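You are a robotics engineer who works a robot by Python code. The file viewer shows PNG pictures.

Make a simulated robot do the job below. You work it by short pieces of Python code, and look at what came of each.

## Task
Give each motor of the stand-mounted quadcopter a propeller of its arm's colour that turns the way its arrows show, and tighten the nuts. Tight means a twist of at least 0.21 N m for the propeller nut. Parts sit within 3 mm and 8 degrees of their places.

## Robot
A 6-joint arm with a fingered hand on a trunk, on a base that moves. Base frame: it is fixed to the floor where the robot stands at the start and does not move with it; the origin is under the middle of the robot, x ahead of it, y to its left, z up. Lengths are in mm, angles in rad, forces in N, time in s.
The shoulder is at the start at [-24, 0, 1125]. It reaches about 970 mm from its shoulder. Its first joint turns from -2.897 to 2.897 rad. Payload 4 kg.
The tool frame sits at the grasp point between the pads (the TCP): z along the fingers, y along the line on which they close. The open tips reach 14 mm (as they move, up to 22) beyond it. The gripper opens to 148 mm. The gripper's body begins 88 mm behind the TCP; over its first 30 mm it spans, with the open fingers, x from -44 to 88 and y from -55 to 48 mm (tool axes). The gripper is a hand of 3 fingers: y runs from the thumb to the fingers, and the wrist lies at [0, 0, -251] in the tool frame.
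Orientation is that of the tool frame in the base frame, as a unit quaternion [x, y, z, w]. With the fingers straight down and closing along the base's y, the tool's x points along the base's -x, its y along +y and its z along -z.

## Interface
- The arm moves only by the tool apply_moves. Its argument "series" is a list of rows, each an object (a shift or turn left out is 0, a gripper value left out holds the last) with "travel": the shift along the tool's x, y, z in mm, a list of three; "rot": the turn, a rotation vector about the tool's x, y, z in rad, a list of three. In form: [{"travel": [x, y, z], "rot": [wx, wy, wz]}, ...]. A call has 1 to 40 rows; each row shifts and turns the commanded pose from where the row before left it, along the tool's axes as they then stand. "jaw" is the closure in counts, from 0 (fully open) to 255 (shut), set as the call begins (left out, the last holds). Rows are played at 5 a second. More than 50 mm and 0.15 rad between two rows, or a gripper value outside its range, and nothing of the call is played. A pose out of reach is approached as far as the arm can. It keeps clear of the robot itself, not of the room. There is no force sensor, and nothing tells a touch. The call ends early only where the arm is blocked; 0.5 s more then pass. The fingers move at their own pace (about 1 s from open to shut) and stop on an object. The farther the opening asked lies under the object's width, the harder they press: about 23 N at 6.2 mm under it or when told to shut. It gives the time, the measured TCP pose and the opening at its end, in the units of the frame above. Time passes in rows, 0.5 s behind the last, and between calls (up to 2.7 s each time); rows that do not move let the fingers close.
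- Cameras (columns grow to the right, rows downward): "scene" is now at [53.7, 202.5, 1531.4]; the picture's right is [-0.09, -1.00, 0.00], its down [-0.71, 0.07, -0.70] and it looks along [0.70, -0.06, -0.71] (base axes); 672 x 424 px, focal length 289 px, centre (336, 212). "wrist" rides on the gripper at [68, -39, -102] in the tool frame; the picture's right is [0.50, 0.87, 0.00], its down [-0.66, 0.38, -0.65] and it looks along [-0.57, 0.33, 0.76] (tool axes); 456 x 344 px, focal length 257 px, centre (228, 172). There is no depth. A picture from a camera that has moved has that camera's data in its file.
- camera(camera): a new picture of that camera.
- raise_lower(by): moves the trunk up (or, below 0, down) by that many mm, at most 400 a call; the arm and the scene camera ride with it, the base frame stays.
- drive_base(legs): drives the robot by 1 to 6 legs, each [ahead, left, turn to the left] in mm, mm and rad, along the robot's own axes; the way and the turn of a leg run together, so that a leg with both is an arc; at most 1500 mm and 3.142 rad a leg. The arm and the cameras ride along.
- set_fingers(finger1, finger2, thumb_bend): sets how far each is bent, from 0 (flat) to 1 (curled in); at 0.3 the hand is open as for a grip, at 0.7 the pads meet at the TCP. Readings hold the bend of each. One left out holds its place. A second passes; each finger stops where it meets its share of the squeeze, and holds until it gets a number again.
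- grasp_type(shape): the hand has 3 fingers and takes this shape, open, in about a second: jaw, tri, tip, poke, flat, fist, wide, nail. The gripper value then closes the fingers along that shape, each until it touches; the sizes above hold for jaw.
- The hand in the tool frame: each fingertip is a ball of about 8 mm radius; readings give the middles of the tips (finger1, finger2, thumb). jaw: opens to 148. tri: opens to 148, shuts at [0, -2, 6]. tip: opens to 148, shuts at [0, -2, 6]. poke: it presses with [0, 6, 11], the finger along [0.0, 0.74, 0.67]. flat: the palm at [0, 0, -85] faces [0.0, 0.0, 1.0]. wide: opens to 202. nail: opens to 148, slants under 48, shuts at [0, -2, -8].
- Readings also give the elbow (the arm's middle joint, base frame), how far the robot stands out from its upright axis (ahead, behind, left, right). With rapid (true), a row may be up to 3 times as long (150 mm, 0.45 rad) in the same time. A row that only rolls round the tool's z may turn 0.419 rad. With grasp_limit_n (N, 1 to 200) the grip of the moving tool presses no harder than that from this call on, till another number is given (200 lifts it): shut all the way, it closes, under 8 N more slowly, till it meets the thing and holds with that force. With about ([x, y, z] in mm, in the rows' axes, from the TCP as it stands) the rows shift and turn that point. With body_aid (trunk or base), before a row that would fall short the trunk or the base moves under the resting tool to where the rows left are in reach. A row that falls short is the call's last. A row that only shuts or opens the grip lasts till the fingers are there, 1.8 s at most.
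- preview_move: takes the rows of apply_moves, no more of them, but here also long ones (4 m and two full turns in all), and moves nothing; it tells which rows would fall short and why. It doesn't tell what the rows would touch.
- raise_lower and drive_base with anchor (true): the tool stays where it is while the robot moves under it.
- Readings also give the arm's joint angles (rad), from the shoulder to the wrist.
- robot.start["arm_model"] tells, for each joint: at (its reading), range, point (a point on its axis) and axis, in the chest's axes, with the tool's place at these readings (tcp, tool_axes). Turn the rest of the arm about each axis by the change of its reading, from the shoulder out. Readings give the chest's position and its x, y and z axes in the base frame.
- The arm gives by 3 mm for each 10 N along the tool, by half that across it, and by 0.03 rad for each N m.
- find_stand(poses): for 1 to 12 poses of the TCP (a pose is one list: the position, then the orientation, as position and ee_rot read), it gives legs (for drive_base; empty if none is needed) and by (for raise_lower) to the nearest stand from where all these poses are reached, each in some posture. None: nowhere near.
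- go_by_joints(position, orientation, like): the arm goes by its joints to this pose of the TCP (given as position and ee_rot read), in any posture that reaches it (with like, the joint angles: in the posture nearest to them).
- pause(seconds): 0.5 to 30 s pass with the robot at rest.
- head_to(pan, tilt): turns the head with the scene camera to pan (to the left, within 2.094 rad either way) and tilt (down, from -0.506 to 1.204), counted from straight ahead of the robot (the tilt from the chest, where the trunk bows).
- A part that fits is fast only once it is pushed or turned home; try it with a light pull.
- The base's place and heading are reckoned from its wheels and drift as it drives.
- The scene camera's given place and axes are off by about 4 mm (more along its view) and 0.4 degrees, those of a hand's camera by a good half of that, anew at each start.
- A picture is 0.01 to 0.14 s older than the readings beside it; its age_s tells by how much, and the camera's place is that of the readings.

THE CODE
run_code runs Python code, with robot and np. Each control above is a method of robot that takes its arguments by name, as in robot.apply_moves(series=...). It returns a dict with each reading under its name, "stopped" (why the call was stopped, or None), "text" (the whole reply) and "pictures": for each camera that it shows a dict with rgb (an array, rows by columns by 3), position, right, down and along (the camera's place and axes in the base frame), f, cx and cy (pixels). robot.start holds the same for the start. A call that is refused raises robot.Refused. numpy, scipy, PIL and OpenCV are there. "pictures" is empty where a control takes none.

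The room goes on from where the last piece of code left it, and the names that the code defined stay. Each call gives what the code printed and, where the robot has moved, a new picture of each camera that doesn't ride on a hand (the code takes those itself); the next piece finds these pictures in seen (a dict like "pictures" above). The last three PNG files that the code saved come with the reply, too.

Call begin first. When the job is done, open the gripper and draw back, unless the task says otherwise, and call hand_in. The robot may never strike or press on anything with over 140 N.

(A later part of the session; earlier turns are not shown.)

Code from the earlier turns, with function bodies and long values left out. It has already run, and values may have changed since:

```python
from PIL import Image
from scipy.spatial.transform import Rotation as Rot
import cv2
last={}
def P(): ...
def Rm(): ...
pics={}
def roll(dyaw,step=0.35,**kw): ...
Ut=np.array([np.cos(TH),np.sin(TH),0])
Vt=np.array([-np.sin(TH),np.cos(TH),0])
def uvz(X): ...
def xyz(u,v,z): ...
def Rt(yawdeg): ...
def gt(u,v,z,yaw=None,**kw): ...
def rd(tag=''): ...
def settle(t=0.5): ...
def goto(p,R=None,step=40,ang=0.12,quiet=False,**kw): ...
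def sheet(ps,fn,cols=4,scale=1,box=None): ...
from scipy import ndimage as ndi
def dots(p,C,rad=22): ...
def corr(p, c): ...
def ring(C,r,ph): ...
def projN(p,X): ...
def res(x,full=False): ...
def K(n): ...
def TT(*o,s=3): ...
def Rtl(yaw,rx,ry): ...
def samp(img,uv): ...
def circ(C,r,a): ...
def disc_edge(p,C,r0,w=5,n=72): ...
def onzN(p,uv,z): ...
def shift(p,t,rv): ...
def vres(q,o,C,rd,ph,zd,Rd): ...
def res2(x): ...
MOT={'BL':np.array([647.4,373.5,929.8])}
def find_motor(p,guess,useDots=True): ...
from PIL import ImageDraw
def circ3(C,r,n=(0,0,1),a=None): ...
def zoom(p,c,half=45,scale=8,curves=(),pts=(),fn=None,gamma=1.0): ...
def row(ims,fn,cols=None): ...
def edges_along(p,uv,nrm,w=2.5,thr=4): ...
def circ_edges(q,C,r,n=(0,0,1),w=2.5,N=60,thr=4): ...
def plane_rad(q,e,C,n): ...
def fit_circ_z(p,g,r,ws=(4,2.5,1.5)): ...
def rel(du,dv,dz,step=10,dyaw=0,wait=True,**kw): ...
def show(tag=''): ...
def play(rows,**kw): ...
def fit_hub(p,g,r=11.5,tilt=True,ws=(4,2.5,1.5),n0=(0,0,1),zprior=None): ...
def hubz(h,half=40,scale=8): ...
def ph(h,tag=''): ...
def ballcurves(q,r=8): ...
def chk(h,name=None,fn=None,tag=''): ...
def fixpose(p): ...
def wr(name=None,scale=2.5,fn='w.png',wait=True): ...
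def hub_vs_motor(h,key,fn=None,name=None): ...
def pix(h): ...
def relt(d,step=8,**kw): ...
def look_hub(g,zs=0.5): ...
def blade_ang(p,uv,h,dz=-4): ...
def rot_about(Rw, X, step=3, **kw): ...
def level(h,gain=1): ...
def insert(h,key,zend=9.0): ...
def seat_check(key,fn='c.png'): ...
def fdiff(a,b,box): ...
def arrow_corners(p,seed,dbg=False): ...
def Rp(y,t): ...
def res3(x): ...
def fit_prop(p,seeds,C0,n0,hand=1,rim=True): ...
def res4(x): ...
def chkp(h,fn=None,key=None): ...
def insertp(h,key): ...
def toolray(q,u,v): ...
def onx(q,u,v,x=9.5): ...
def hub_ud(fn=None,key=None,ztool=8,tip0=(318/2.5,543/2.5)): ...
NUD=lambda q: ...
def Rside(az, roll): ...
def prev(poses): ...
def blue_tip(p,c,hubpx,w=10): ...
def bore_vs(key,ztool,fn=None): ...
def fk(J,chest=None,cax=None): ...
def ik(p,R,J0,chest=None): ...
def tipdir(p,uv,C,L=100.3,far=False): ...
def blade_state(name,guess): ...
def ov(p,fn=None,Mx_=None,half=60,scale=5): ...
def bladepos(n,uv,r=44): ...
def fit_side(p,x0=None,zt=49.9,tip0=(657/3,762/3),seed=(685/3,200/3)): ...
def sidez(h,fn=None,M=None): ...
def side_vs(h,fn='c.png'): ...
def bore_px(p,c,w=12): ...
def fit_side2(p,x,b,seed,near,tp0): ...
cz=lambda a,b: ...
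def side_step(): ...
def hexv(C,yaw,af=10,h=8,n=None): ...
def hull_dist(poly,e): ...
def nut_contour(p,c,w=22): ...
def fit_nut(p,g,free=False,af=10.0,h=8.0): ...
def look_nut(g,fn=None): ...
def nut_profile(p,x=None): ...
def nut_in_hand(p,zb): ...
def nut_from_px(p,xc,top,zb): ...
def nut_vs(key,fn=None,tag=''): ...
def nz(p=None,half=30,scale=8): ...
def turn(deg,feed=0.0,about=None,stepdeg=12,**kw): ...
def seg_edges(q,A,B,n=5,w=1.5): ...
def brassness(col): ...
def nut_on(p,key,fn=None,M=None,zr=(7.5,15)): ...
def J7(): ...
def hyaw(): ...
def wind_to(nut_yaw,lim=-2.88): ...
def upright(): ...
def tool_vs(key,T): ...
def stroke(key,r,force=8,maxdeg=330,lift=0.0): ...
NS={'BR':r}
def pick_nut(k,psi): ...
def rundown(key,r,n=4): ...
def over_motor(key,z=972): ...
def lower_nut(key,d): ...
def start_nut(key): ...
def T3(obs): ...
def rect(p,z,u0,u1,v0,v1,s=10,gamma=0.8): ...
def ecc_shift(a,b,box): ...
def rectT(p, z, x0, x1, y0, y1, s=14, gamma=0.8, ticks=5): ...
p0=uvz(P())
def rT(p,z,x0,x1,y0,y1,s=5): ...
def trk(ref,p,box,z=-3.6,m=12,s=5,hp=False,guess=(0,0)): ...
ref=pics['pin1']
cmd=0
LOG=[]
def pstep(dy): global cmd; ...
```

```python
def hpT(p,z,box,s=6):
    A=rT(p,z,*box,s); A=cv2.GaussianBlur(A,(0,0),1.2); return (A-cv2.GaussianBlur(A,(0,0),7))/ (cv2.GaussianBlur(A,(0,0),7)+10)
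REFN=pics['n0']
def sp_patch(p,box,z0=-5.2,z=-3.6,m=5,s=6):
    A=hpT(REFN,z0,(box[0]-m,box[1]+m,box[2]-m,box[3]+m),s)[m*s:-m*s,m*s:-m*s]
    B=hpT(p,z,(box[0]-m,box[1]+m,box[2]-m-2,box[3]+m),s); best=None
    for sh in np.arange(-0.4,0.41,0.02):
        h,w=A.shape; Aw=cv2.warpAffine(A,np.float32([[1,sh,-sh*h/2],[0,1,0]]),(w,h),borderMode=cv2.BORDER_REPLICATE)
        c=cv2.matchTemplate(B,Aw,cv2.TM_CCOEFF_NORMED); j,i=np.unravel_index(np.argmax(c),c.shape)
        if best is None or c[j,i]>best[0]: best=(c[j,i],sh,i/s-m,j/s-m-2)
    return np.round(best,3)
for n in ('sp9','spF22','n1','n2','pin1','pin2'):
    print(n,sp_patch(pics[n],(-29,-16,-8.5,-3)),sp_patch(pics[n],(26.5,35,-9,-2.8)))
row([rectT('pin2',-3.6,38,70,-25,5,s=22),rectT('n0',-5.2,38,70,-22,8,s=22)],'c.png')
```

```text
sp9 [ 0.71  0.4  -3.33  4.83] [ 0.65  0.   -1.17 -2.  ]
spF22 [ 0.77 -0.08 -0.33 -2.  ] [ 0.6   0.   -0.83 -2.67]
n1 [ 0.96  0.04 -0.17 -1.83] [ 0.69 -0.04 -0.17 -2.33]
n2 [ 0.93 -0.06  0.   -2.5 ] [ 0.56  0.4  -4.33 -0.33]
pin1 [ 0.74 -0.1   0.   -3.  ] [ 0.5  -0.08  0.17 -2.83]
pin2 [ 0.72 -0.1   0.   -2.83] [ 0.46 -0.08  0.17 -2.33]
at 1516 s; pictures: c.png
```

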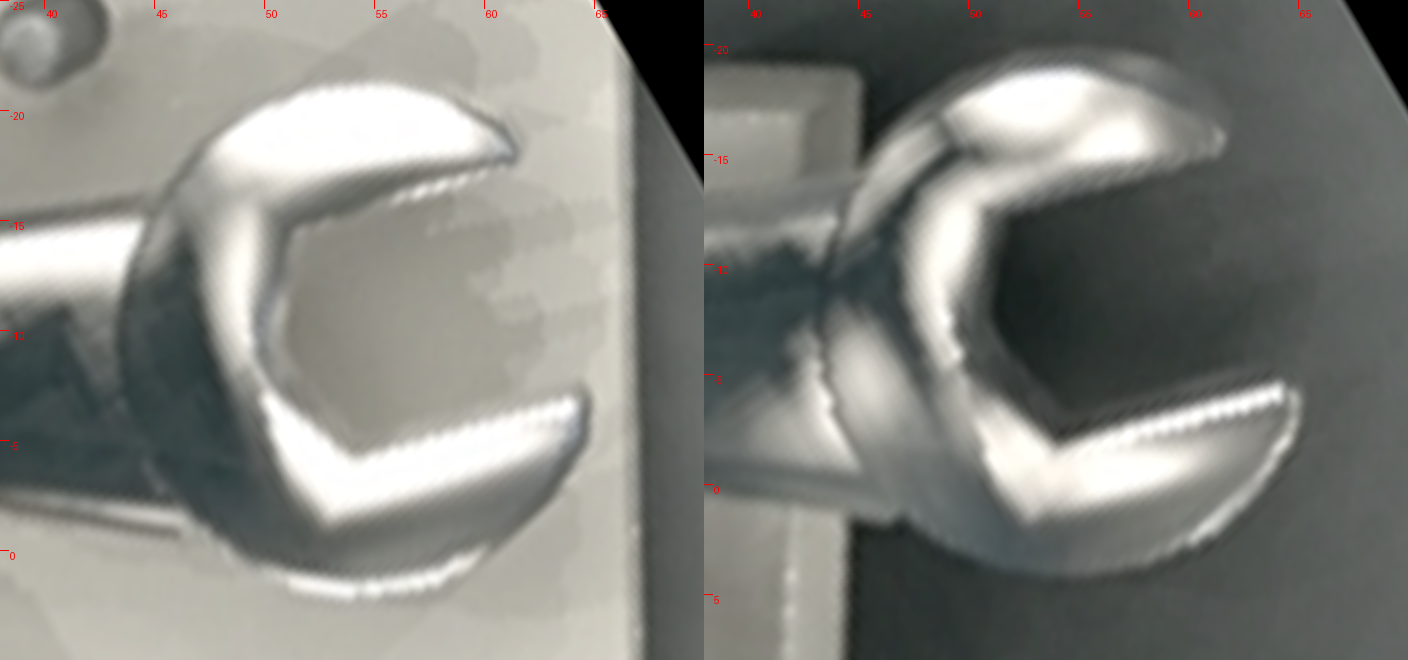

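```python
ROLL=6.0; JT=np.array([57.1,-10.5,-1.9]); JA=15.5
def Rs(psi,roll=None): return Rt(psi)@Rot.from_euler('x',ROLL if roll is None else roll,degrees=True).as_matrix()
def syaw(R=None):
    R=Rm() if R is None else R; x=-R[:,0]; return np.degrees(np.arctan2(x@Vt,x@Ut))
def jaw_pose(key,psi,back=0,h=12.8,M=None):
    M=MOT[key] if M is None else M; a=np.radians(psi+180+JA); R=Rs(psi)
    X=xyz(M[0]-back*np.cos(a),M[1]-back*np.sin(a),M[2]+h); return X-R@JT,R
def jaw_now(p=None):
    return uvz((P()+Rm()@JT) if p is None else (p['tcp']+p['R']@JT))
print(NS['BR']['M'],NS['OR'],NS['OL'],NS['BL'])
rel(0,0,160,step=12); p0=uvz(P()); rel(700-p0[0],60-p0[1],0,step=15)
key='BR'; psi=16.5
X,R=jaw_pose(key,psi,back=20,h=60); goto(X,R,step=12,ang=0.05)
X,R=jaw_pose(key,psi,back=20,h=26); goto(X,R,step=6,ang=0.05); p=wr('j0'); show(); print(jaw_now(),syaw(),J7())
print(trk(pics['pin2'],p,(26,36,-12.5,-5),m=4,hp=True),trk(pics['pin2'],p,(-30,-16,-11.5,-5.5),m=3,hp=True))
```

```text
[651.27 120.33 931.21] {'z': np.float64(9.1), 'yaw': np.float64(13.0), 'M': array([900.41, 118.37, 929.93])} {'z': np.float64(8.8), 'yaw': np.float64(37.0), 'M': array([904.03, 368.95, 930.21])} {'z': np.float64(8.9), 'yaw': np.float64(56.0), 'M': array([654.71, 370.97, 930.94])}
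at [719.16 158.65 986.9 ] err [-1.01  1.09 -0.38] ang [0.03 0.04 0.21] t 1528.6
at [720.94 157.97 953.8 ] err [0.78 0.41 0.52] ang [0.   0.14 0.09] t 1530.7
 TCP [720.94 157.97 953.8 ] yaw 16.6 tilt uv [ 1.69 -5.7 ] open 6.3 tips [[6.3, 4.0, -8.0], [-6.3, 3.6, -9.2], [0.7, -15.5, -7.5]] t 1531.2
[669.15 131.84 956.79] 16.599207957993148 -1.321
[-2.57 -0.96  0.65] [-0.1  -0.22  0.64]
at 1531 s; pictures: scene, w.png
```

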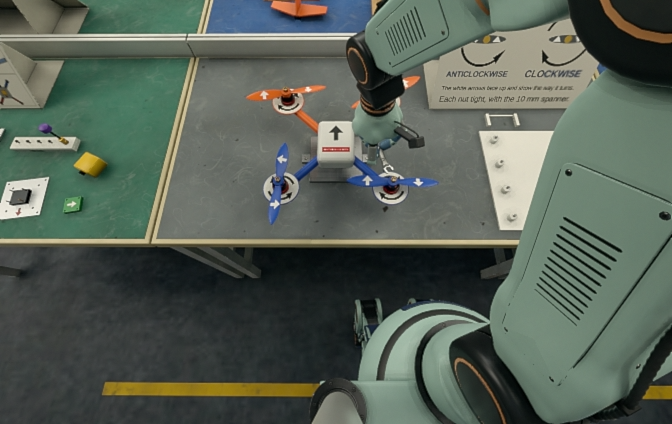

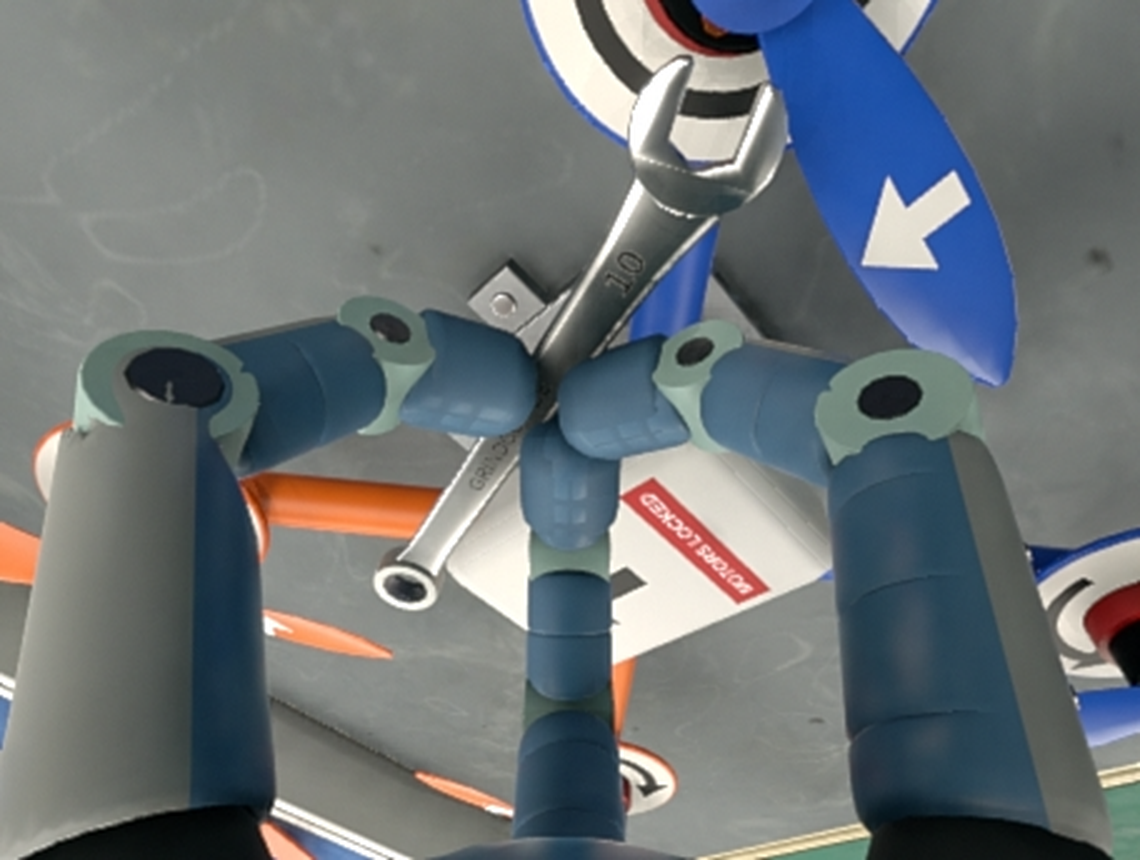

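```python
X,R=jaw_pose(key,psi,back=1,h=23); goto(X,R,step=5,ang=0.05); p=wr('j1'); print(jaw_now())
def rectJ(p,z,half=16,s=20,gamma=0.75,C=None,ang=None,mark=True):
    # world-horizontal plane at height z, seen from above; picture's right = the jaw's axis
    q=K(p); C=jaw_now(p) if C is None else C; a=np.radians((syaw(p['R'])+180+JA) if ang is None else ang)
    ea=np.cos(a)*Ut+np.sin(a)*Vt; en=np.sin(a)*Ut-np.cos(a)*Vt
    X,Y=np.meshgrid(np.arange(-half,half,1/s),np.arange(-half,half,1/s))
    W=xyz(C[0],C[1],z)+X[...,None]*ea+Y[...,None]*en; px=projN(q,W.reshape(-1,3)).reshape(X.shape+(2,))-0.5
    im=cv2.remap(q['rgb'],px[...,0].astype(np.float32),px[...,1].astype(np.float32),cv2.INTER_CUBIC)
    im=Image.fromarray((255*(im/255.)**gamma).astype(np.uint8))
    if mark:
        d=ImageDraw.Draw(im)
        for k in range(-15,16,5):
            x=(k+half)*s; d.line([(x,0),(x,8)],fill=(255,0,0)); d.text((x+2,8),str(k),fill=(255,0,0)); d.line([(0,x),(8,x)],fill=(255,0,0)); d.text((10,x),str(k),fill=(255,0,0))
        for y in (-5,5): d.line([(0,(y+half)*s),(2*half*s,(y+half)*s)],fill=(0,255,0))
        d.line([(half*s-5,half*s),(half*s+5,half*s)],fill=(0,255,0)); d.line([(half*s,half*s-5),(half*s,half*s+5)],fill=(0,255,0))
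    return im
print(find_motor(p,MOT[key]))
row([rectJ(p,jaw_now(p)[2]+2.3),rectJ(p,MOT[key][2]+16.7)],'c.png')
```

```text
at [704.47 146.62 952.  ] err [ 0.42 -0.87  1.72] ang [0.14 0.06 0.1 ] t 1533.1
[652.68 120.48 954.94]
(array([650.92, 121.51, 930.1 ]), 29, 0, np.float64(0.1321319091751434))
at 1534 s; pictures: scene, w.png, c.png
```

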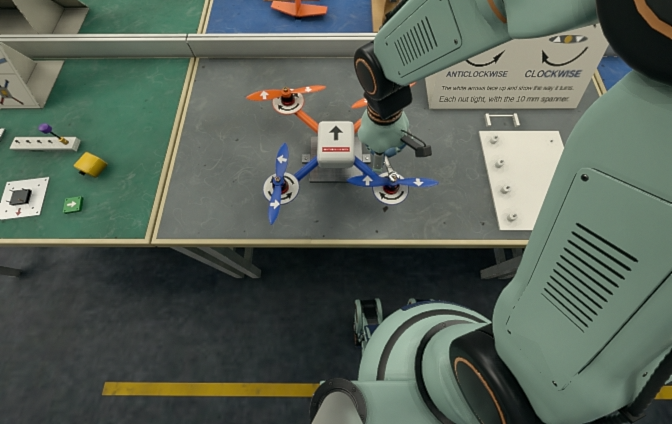

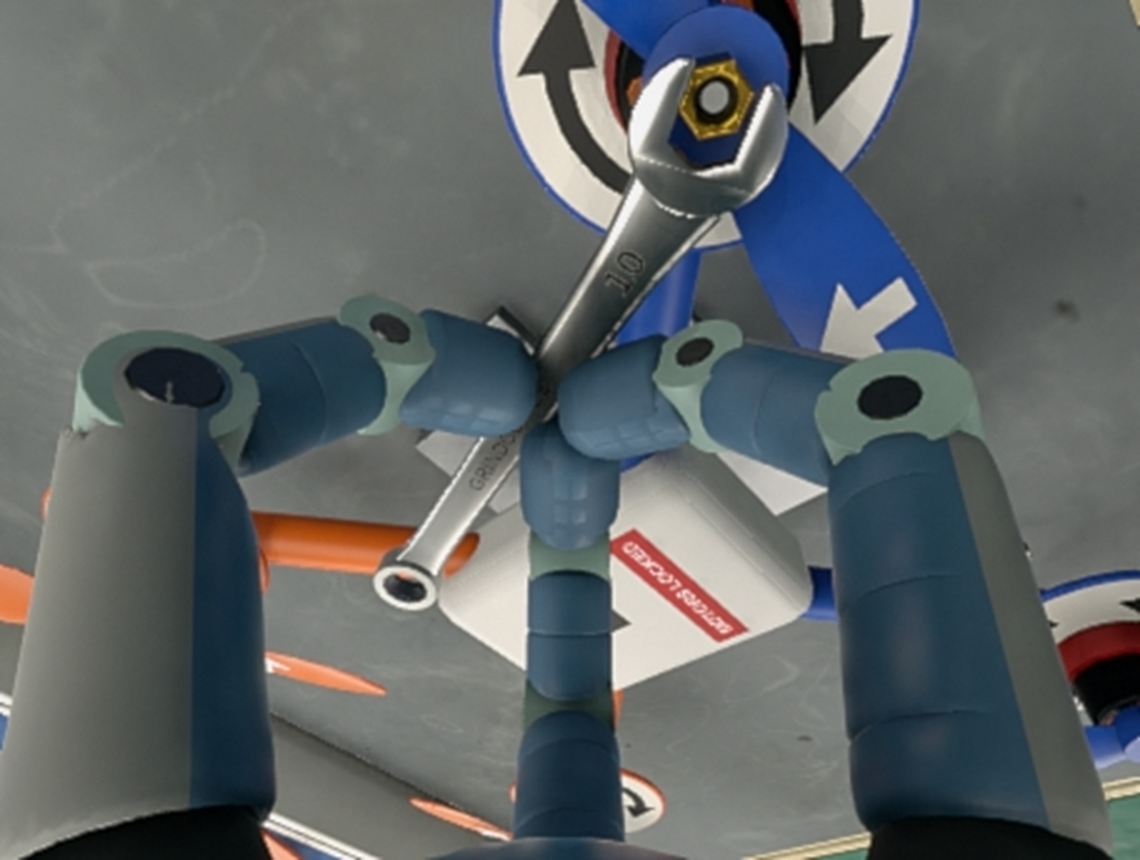

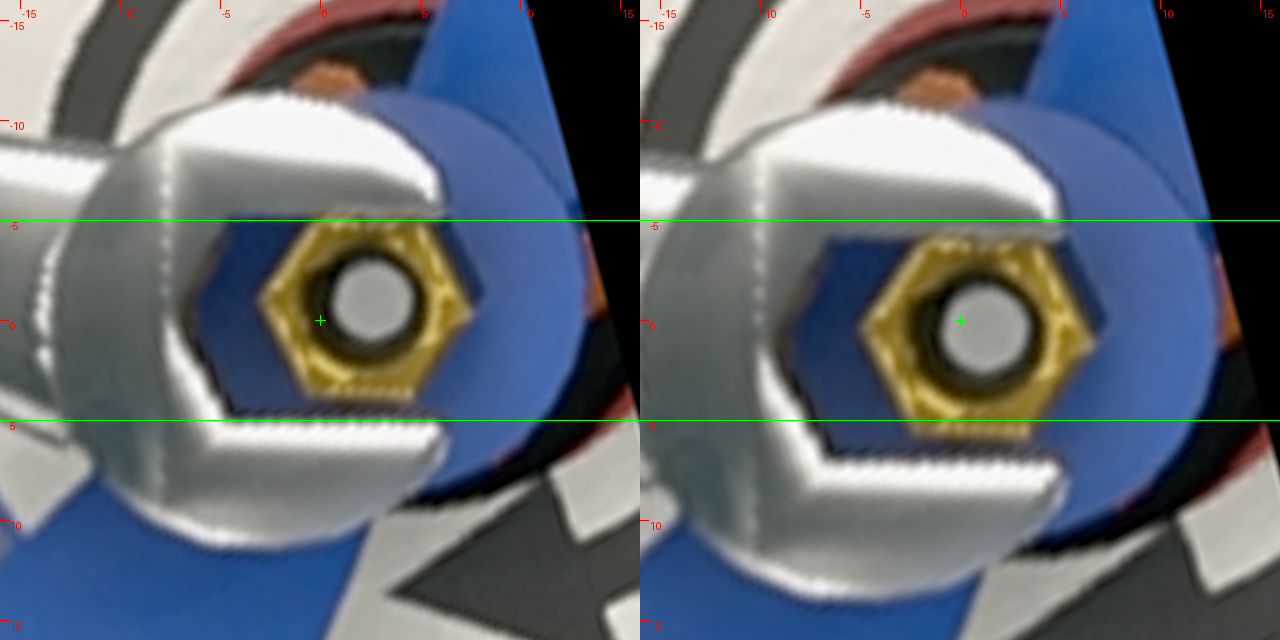

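```python
def nutJ(p,key,ztop=None,guess=None,half=18,draw=True):
    s=8; zt=(MOT[key][2]+16.7) if ztop is None else ztop
    im=rectJ(p,zt,half=half,s=s,gamma=1.0,mark=False); A=np.array(im).astype(np.float32); R_,G_,B_=A[...,0]+1,A[...,1]+1,A[...,2]+1
    g=np.clip((G_-B_)/(G_+20)/0.3,0,1)*np.clip((G_/R_-0.62)/0.14,0,1)*np.clip(G_/70,0,1); g=cv2.GaussianBlur(g,(0,0),1.0)
    if guess is None:
        C=jaw_now(p); a=np.radians(syaw(p['R'])+180+JA); d=np.array(MOT[key][:2])-C[:2]; guess=(d@[np.cos(a),np.sin(a)],d@[np.sin(a),-np.cos(a)])
    t=np.linspace(-2.5,2.5,9); k=np.arange(6)[:,None]*np.pi/3
    def sc(x,y,th):
        an=k+np.pi/2+np.radians(th); nx,ny=np.cos(an),np.sin(an); v=0
        for r_,w in ((4.3,1),(4.7,0.7),(5.3,-0.7),(5.7,-1)):
            X=x+r_*nx-t*ny; Y=y+r_*ny+t*nx; v=v+w*ndi.map_coordinates(g,[(Y+half)*s,(X+half)*s],order=1,mode='constant')
        return v.mean()
    _,x,y,th=max((sc(guess[0]+a,guess[1]+b,c),guess[0]+a,guess[1]+b,c) for a in np.arange(-2.5,2.6,0.5) for b in np.arange(-2.5,2.6,0.5) for c in range(-30,30,6))
    from scipy.optimize import minimize
    f=minimize(lambda v:-sc(v[0],v[1],v[2]*10),[x,y,th/10],method='Nelder-Mead',options=dict(xatol=0.01,fatol=1e-4,initial_simplex=np.array([x,y,th/10])+np.r_[np.zeros((1,3)),0.3*np.eye(3)])); x,y,th=f.x[0],f.x[1],f.x[2]*10
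    out=None
    if draw:
        out=rectJ(p,zt,half=16,s=14); d=ImageDraw.Draw(out); an=np.radians(th)+np.arange(7)*np.pi/3
        d.line([((x+5.77*np.cos(a)+16)*14,(y+5.77*np.sin(a)+16)*14) for a in an],fill=(255,0,255))
    return dict(x=x,y=y,th=th,sc=-f.fun,im=out,h=jaw_now(p)[2]-MOT[key][2],yaw=(syaw(p['R'])+180+JA+90-th)%60)
def moveJ(da,dn,dz,cw=0,step=3):
    # shift along the jaw's axis (da), to its right (dn), up (dz); turn clockwise about the vertical through the jaw
    R=Rm(); a=np.radians(syaw()+180+JA); d=xyz(da*np.cos(a)+dn*np.sin(a),da*np.sin(a)-dn*np.cos(a),dz)
    n=max(1,int(np.ceil(max(np.linalg.norm(d)/step,abs(cw)/3)))); ax=R.T@np.array([0,0,-1.0]); rv=ax*np.radians(cw)/n; rows=[]
    for i in range(n):
        rows.append({'travel':[float(v) for v in R.T@d/n],'rot':[float(v) for v in rv]}); R=R@Rot.from_rotvec(rv).as_matrix()
    play(rows,about=[float(v) for v in JT]); settle()
def lookJ(key,tag='',**kw):
    p=wr('t',fn=None,wait=False); n=nutJ(p,key,**kw); n['p']=p
    print(tag,'nut x %.2f y %.2f th %.1f sc %.2f h %.1f yaw %.1f psi %.1f'%(n['x'],n['y'],n['th'],n['sc'],n['h'],n['yaw'],syaw(p['R']))); return n
n=lookJ(key); ims=[n['im']]
moveJ(n['x']-1,n['y'],21-n['h'],cw=n['th']); n=lookJ(key); ims.append(n['im'])
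ims.append(rectJ(n['p'],jaw_now(n['p'])[2]+2.3,s=14)); row(ims,'c.png')
```

```text
nut x 0.80 y 0.76 th 3.4 sc 1.54 h 23.6 yaw 58.8 psi 16.6
 nut x 0.75 y -0.07 th -0.0 sc 1.37 h 21.1 yaw 58.5 psi 13.0
at 1535 s; pictures: scene, c.png
```

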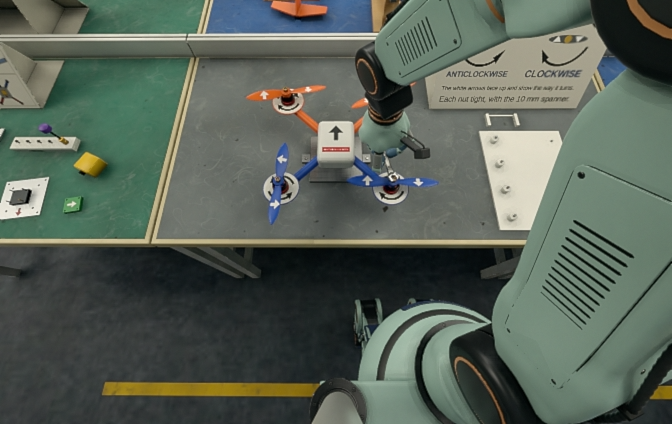

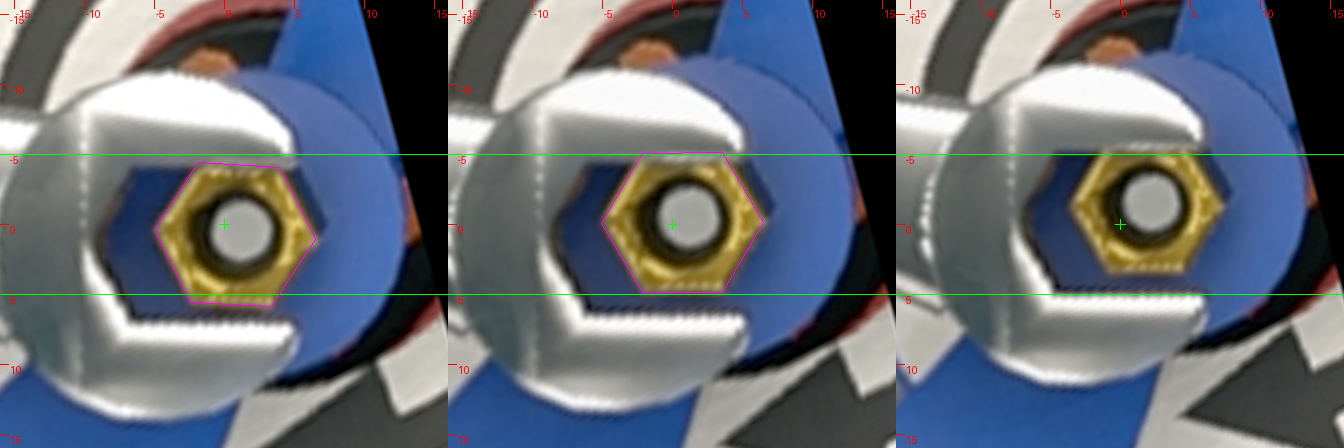

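```python
moveJ(-9.8,0,0); moveJ(0,0,-4); n=lookJ(key); ims=[n['im']]
moveJ(0,n['y'] if abs(n['y'])>0.3 else 0,13-n['h'],step=2); n=lookJ(key); ims.append(n['im'])
ims.append(rectJ(n['p'],jaw_now(n['p'])[2]+2.3,s=14)); row(ims,'c.png'); wr('t')
```

```text
nut x 11.15 y -0.33 th -0.2 sc 1.18 h 16.5 yaw 58.8 psi 13.1
 nut x 11.07 y -0.15 th -3.8 sc 1.20 h 13.4 yaw 2.3 psi 13.0
at 1539 s; pictures: scene, c.png, w.png
```

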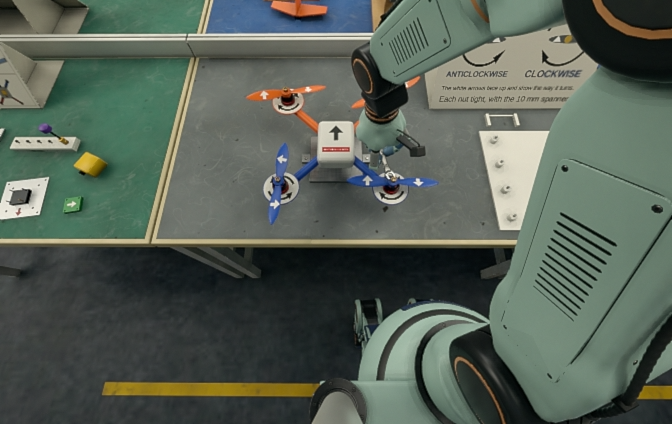

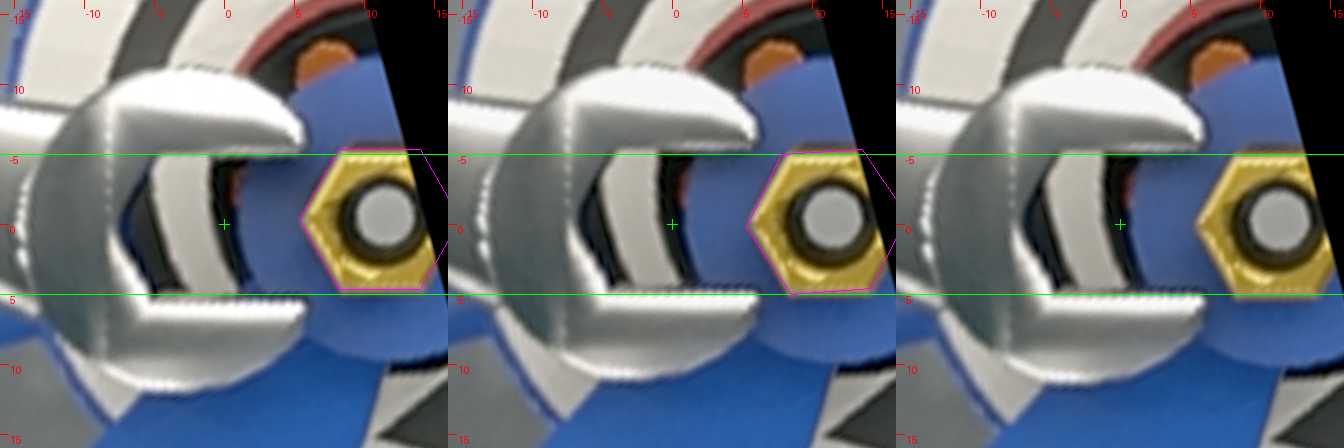

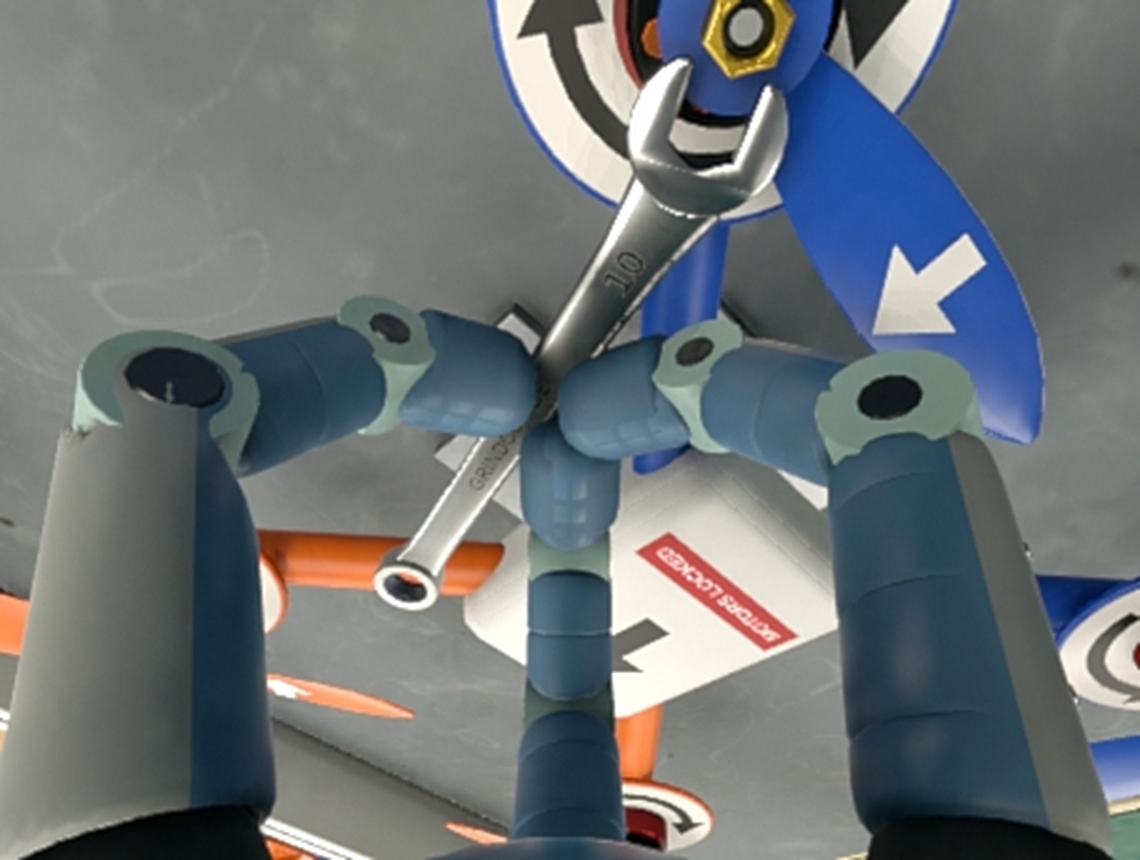

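```python
def marks(ref,p):
    a=ecc_shift(ref,p,(146,122,166,140))[0]; b=ecc_shift(ref,p,(268,131,288,149))[0]; c=ecc_shift(ref,p,(214,222,244,240))[0]
    return np.r_[a,b,c]
for cmd_,pin,ten,tx,p in LOG[3:14]: print('lag %.2f'%(-cmd_-pin[1]),'inhand %.2f'%((ten[1]*23+tx[1]*31)/54+0.05),marks(LOG[3][4],p))
ref=wr('refBR',fn=None,wait=False); ims=[]
x0=n['x']
for i in range(4):
    moveJ(1.3,0,0); n=lookJ(key); print('    ',marks(ref,n['p'])); ims.append(n['im'])
    if x0-n['x']<1.3*(i+1)-1.6: print('blocked'); break
row(ims,'c.png')
```

```text
lag 0.13 inhand 0.01 [0. 0. 0. 0. 0. 0.]
lag 0.72 inhand 0.00 [-0.   -0.01 -0.04  0.01 -0.05  0.  ]
lag 0.93 inhand 0.36 [0.74 0.35 0.35 0.17 0.32 0.11]
lag 1.46 inhand 0.43 [0.93 0.43 0.44 0.33 0.32 0.14]
lag 1.58 inhand 0.86 [1.57 0.64 1.06 0.69 0.71 0.3 ]
lag 2.18 inhand 0.85 [1.52 0.68 1.04 0.68 0.67 0.25]
lag 2.55 inhand 1.07 [1.88 0.92 1.31 0.93 1.06 0.34]
lag 1.75 inhand 1.08 [1.89 0.91 1.31 0.92 1.05 0.34]
lag 1.05 inhand 0.99 [1.77 0.79 1.25 0.92 0.92 0.36]
lag 0.58 inhand 0.71 [1.32 0.56 0.84 0.61 0.48 0.31]
lag 0.23 inhand 0.36 [0.81 0.36 0.34 0.28 0.25 0.2 ]
 nut x 9.74 y 0.28 th 1.8 sc 1.51 h 13.4 yaw 56.7 psi 13.0
     [ 0.01  0.   -0.02  0.01 -0.01  0.02]
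 nut x 9.24 y -0.19 th 0.4 sc 1.57 h 12.9 yaw 58.2 psi 13.1
     [ 0.03  0.02 -0.04 -0.06 -0.06 -0.01]
 nut x 8.76 y 0.06 th 0.4 sc 1.51 h 14.3 yaw 58.2 psi 13.1
     [-0.11 -0.09 -0.34  0.3  -0.36  0.04]
 nut x 7.85 y -0.32 th -0.0 sc 1.55 h 14.0 yaw 58.6 psi 13.1
     [-0.26 -0.19 -0.48  0.69 -0.42  0.19]
blocked
at 1543 s; pictures: scene, c.png
```

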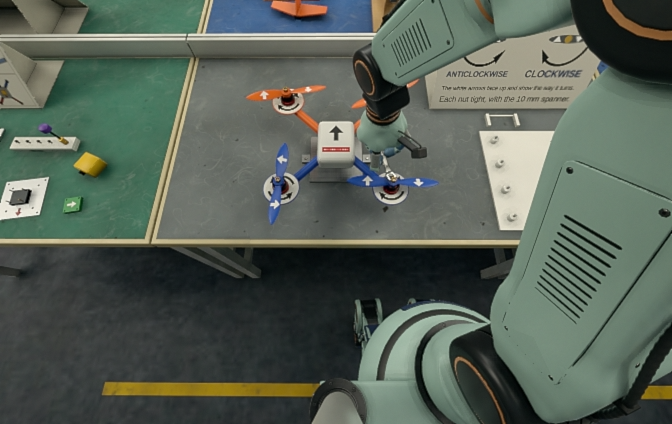

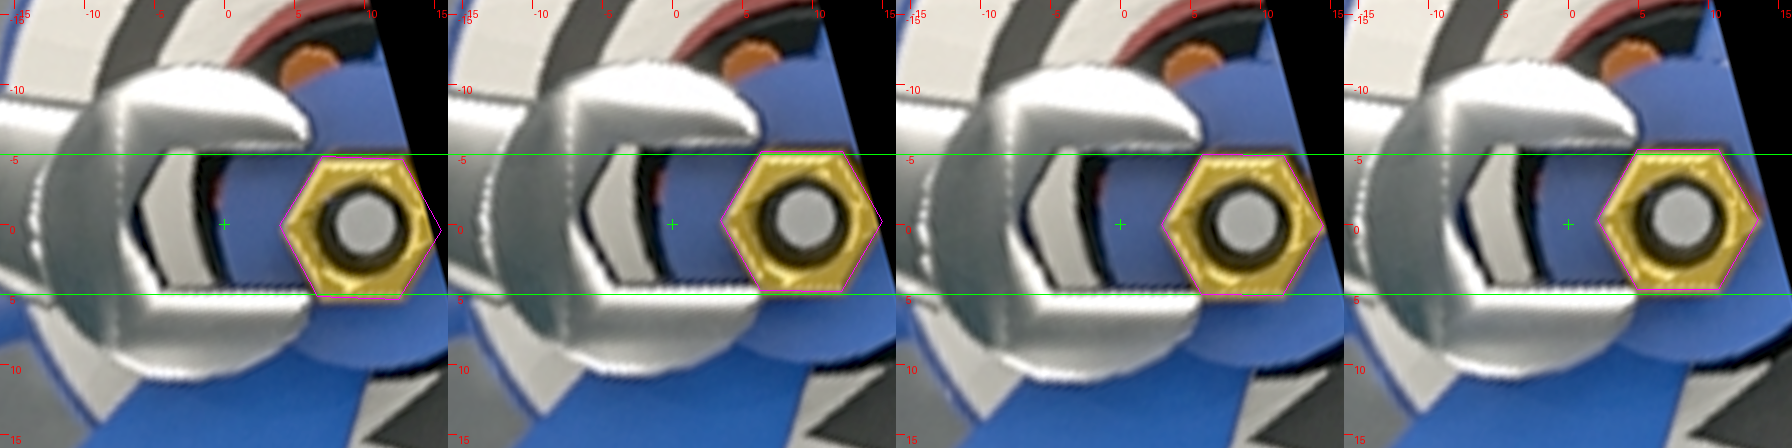

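```python
pb=n['p']; moveJ(-3.6,0,0); n=lookJ(key); print(marks(ref,n['p']))
def zj(p,z=None,C=None): return rectJ(p,jaw_now(p)[2]+2.3 if z is None else z,half=16,s=30,mark=True).crop((240,210,960,750))
row([zj(ref),zj(pb),zj(n['p'])],'c.png',2)
```

```text
nut x 8.90 y -0.18 th 0.3 sc 1.56 h 13.3 yaw 58.2 psi 13.0
[-0.4  -0.29 -0.36  0.45 -0.37  0.22]
at 1544 s; pictures: scene, c.png
```

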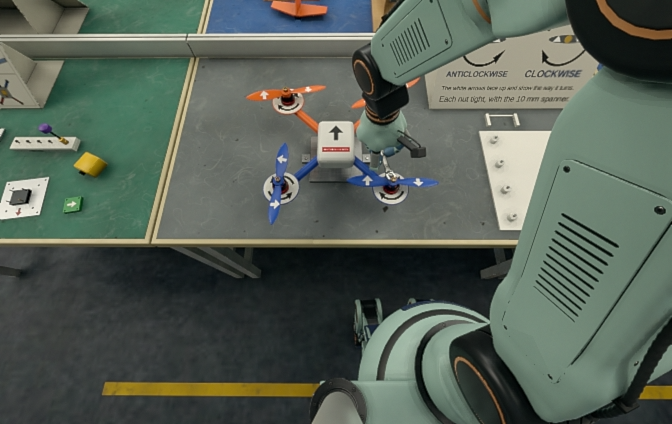

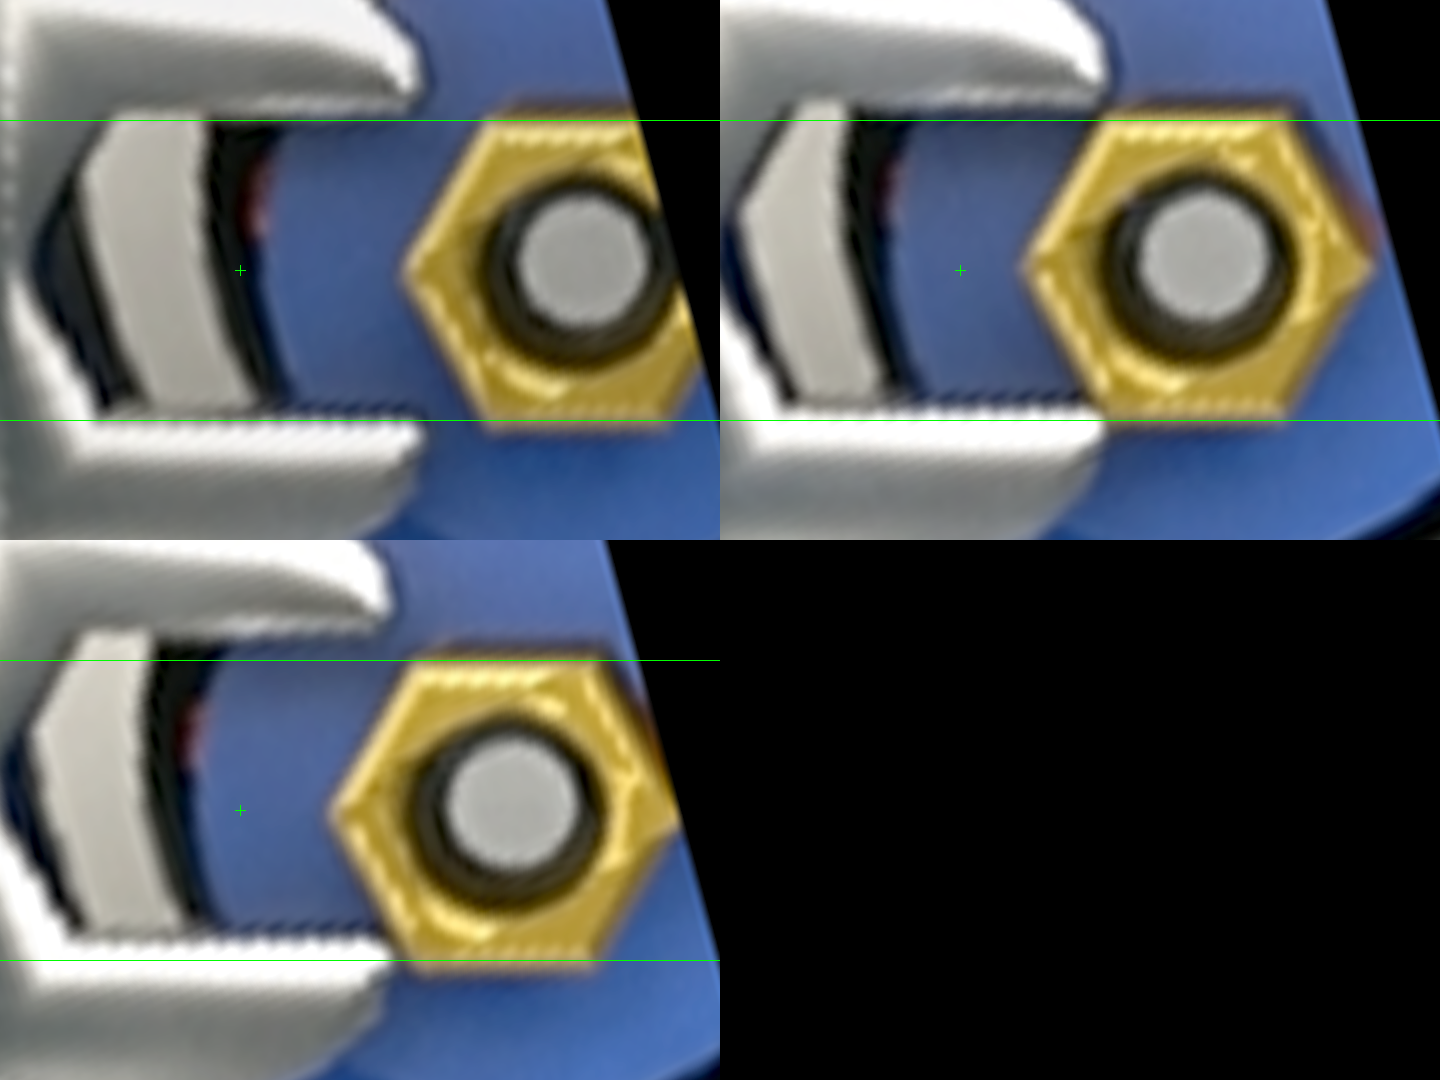

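```python
def jawE(p,xr=(-2.0,2.5)):
    s=20; A=np.array(rectJ(p,jaw_now(p)[2]+2.3,half=16,s=s,gamma=1.0,mark=False)).astype(np.float32)
    pr=A[:,int((16+xr[0])*s):int((16+xr[1])*s)].mean(1); v=ndi.gaussian_filter1d(pr.min(1),2); g=np.gradient(v); y=np.arange(len(v))/s-16
    a=y[(y>-7.5)&(y<-3)][np.argmin(g[(y>-7.5)&(y<-3)])]; b=y[(y>3)&(y<7.5)][np.argmax(g[(y>3)&(y<7.5)])]
    return np.round([a,b,(a+b)/2],2)
def wrist(deg):
    play([{'rot':[0,0,float(np.radians(deg))]}]); settle()
print(jawE(ref,(0,4)),jawE(pb,(0,3)))
moveJ(-0.8,0,0); n=lookJ(key); e=jawE(n['p'],(0,3.5)); print(e); ims=[zj(n['p'])]
for i in range(3):
    err=n['y']-e[2]
    if abs(err)<0.08: break
    wrist(err); n=lookJ(key); e=jawE(n['p'],(0,3.5)); print(e); ims.append(zj(n['p']))
row(ims,'c.png',2)
```

```text
[-5.2   5.05 -0.07] [-5.55  4.7  -0.43]
 nut x 10.16 y -0.40 th -1.7 sc 1.38 h 13.8 yaw 0.2 psi 13.0
[-5.85  4.45 -0.7 ]
 nut x 10.16 y -1.01 th -3.0 sc 1.36 h 13.6 yaw 1.0 psi 12.5
[-6.    4.3  -0.85]
 nut x 10.16 y -1.00 th -2.9 sc 1.36 h 13.6 yaw 0.9 psi 12.5
[-6.    4.3  -0.85]
 nut x 10.12 y -0.39 th -1.3 sc 1.39 h 13.7 yaw 59.9 psi 13.1
[-5.85  4.45 -0.7 ]
at 1548 s; pictures: scene, c.png
```

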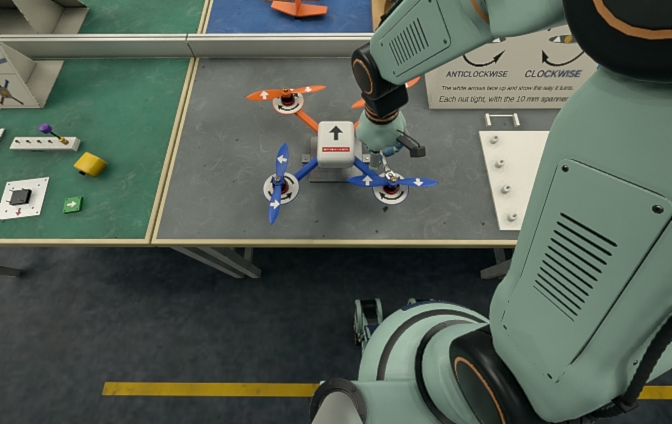

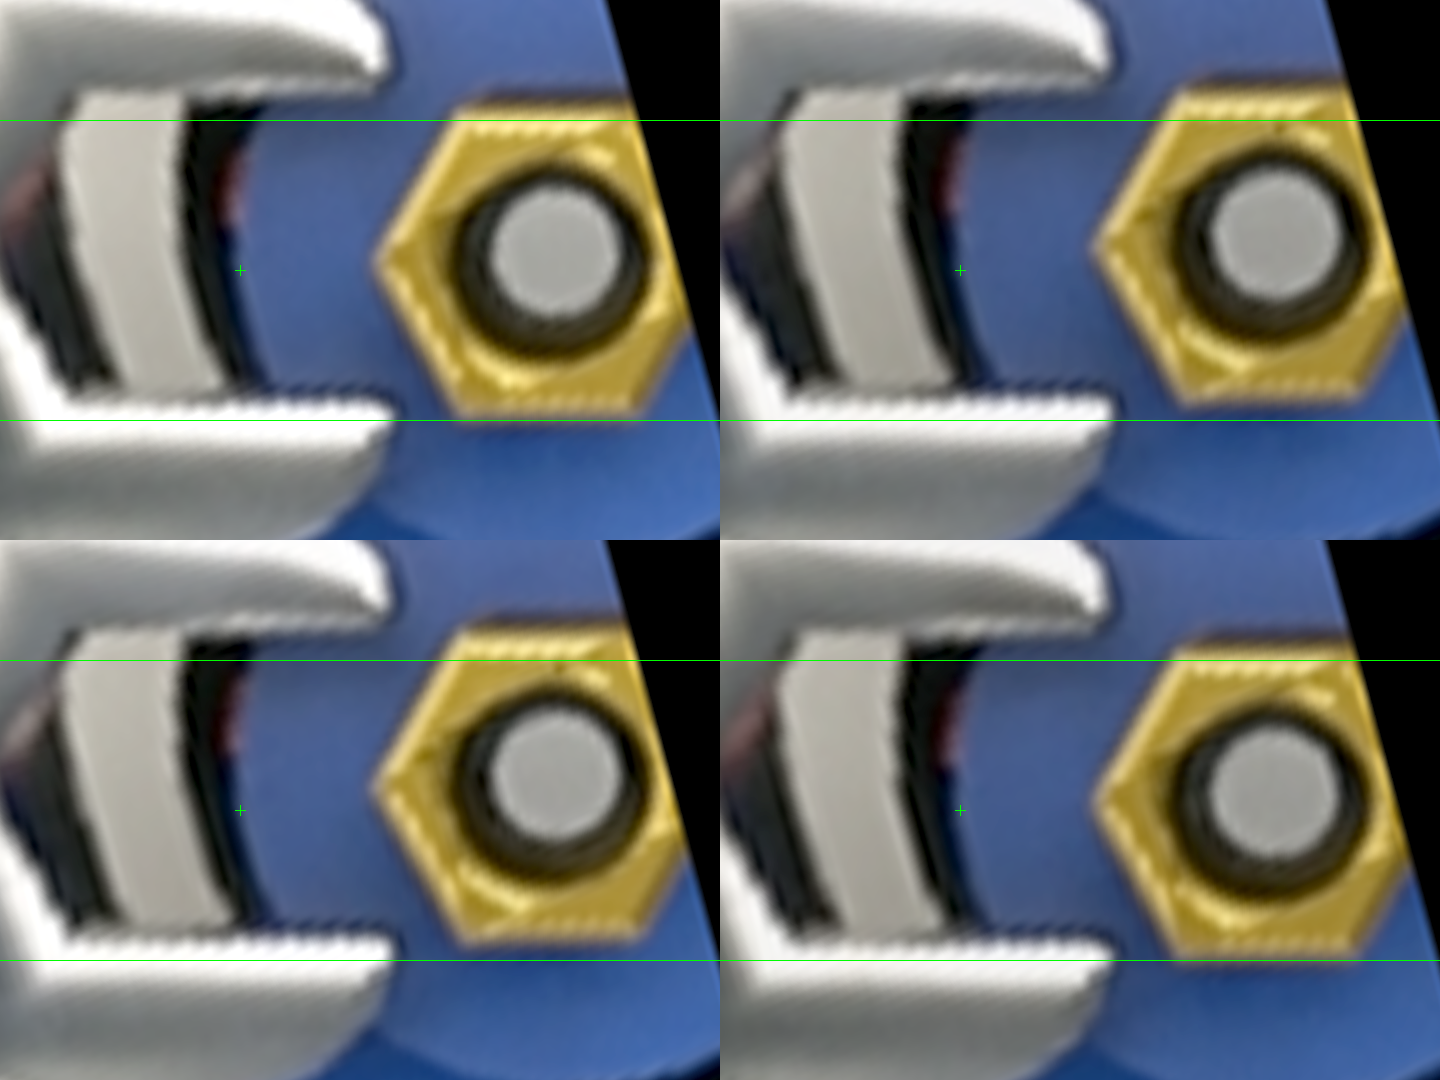

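```python
row([rectT('n0',-5.2,-85,70,-25,10,s=10),rectT('pin2',-3.6,-85,70,-25,10,s=10),rectT('j0',-3.6,-85,70,-25,10,s=10),rectT(ref,-3.6,-85,70,-25,10,s=10),rectT(n['p'],-3.6,-85,70,-25,10,s=10)],'c.png',1)
print(find_motor(n['p'],MOT[key]),jaw_now(n['p']))
```

```text
(array([649.27, 121.92, 930.84]), 19, 0, np.float64(0.08228858974226227)) [658.4  127.31 943.98]
at 1548 s; pictures: c.png
```

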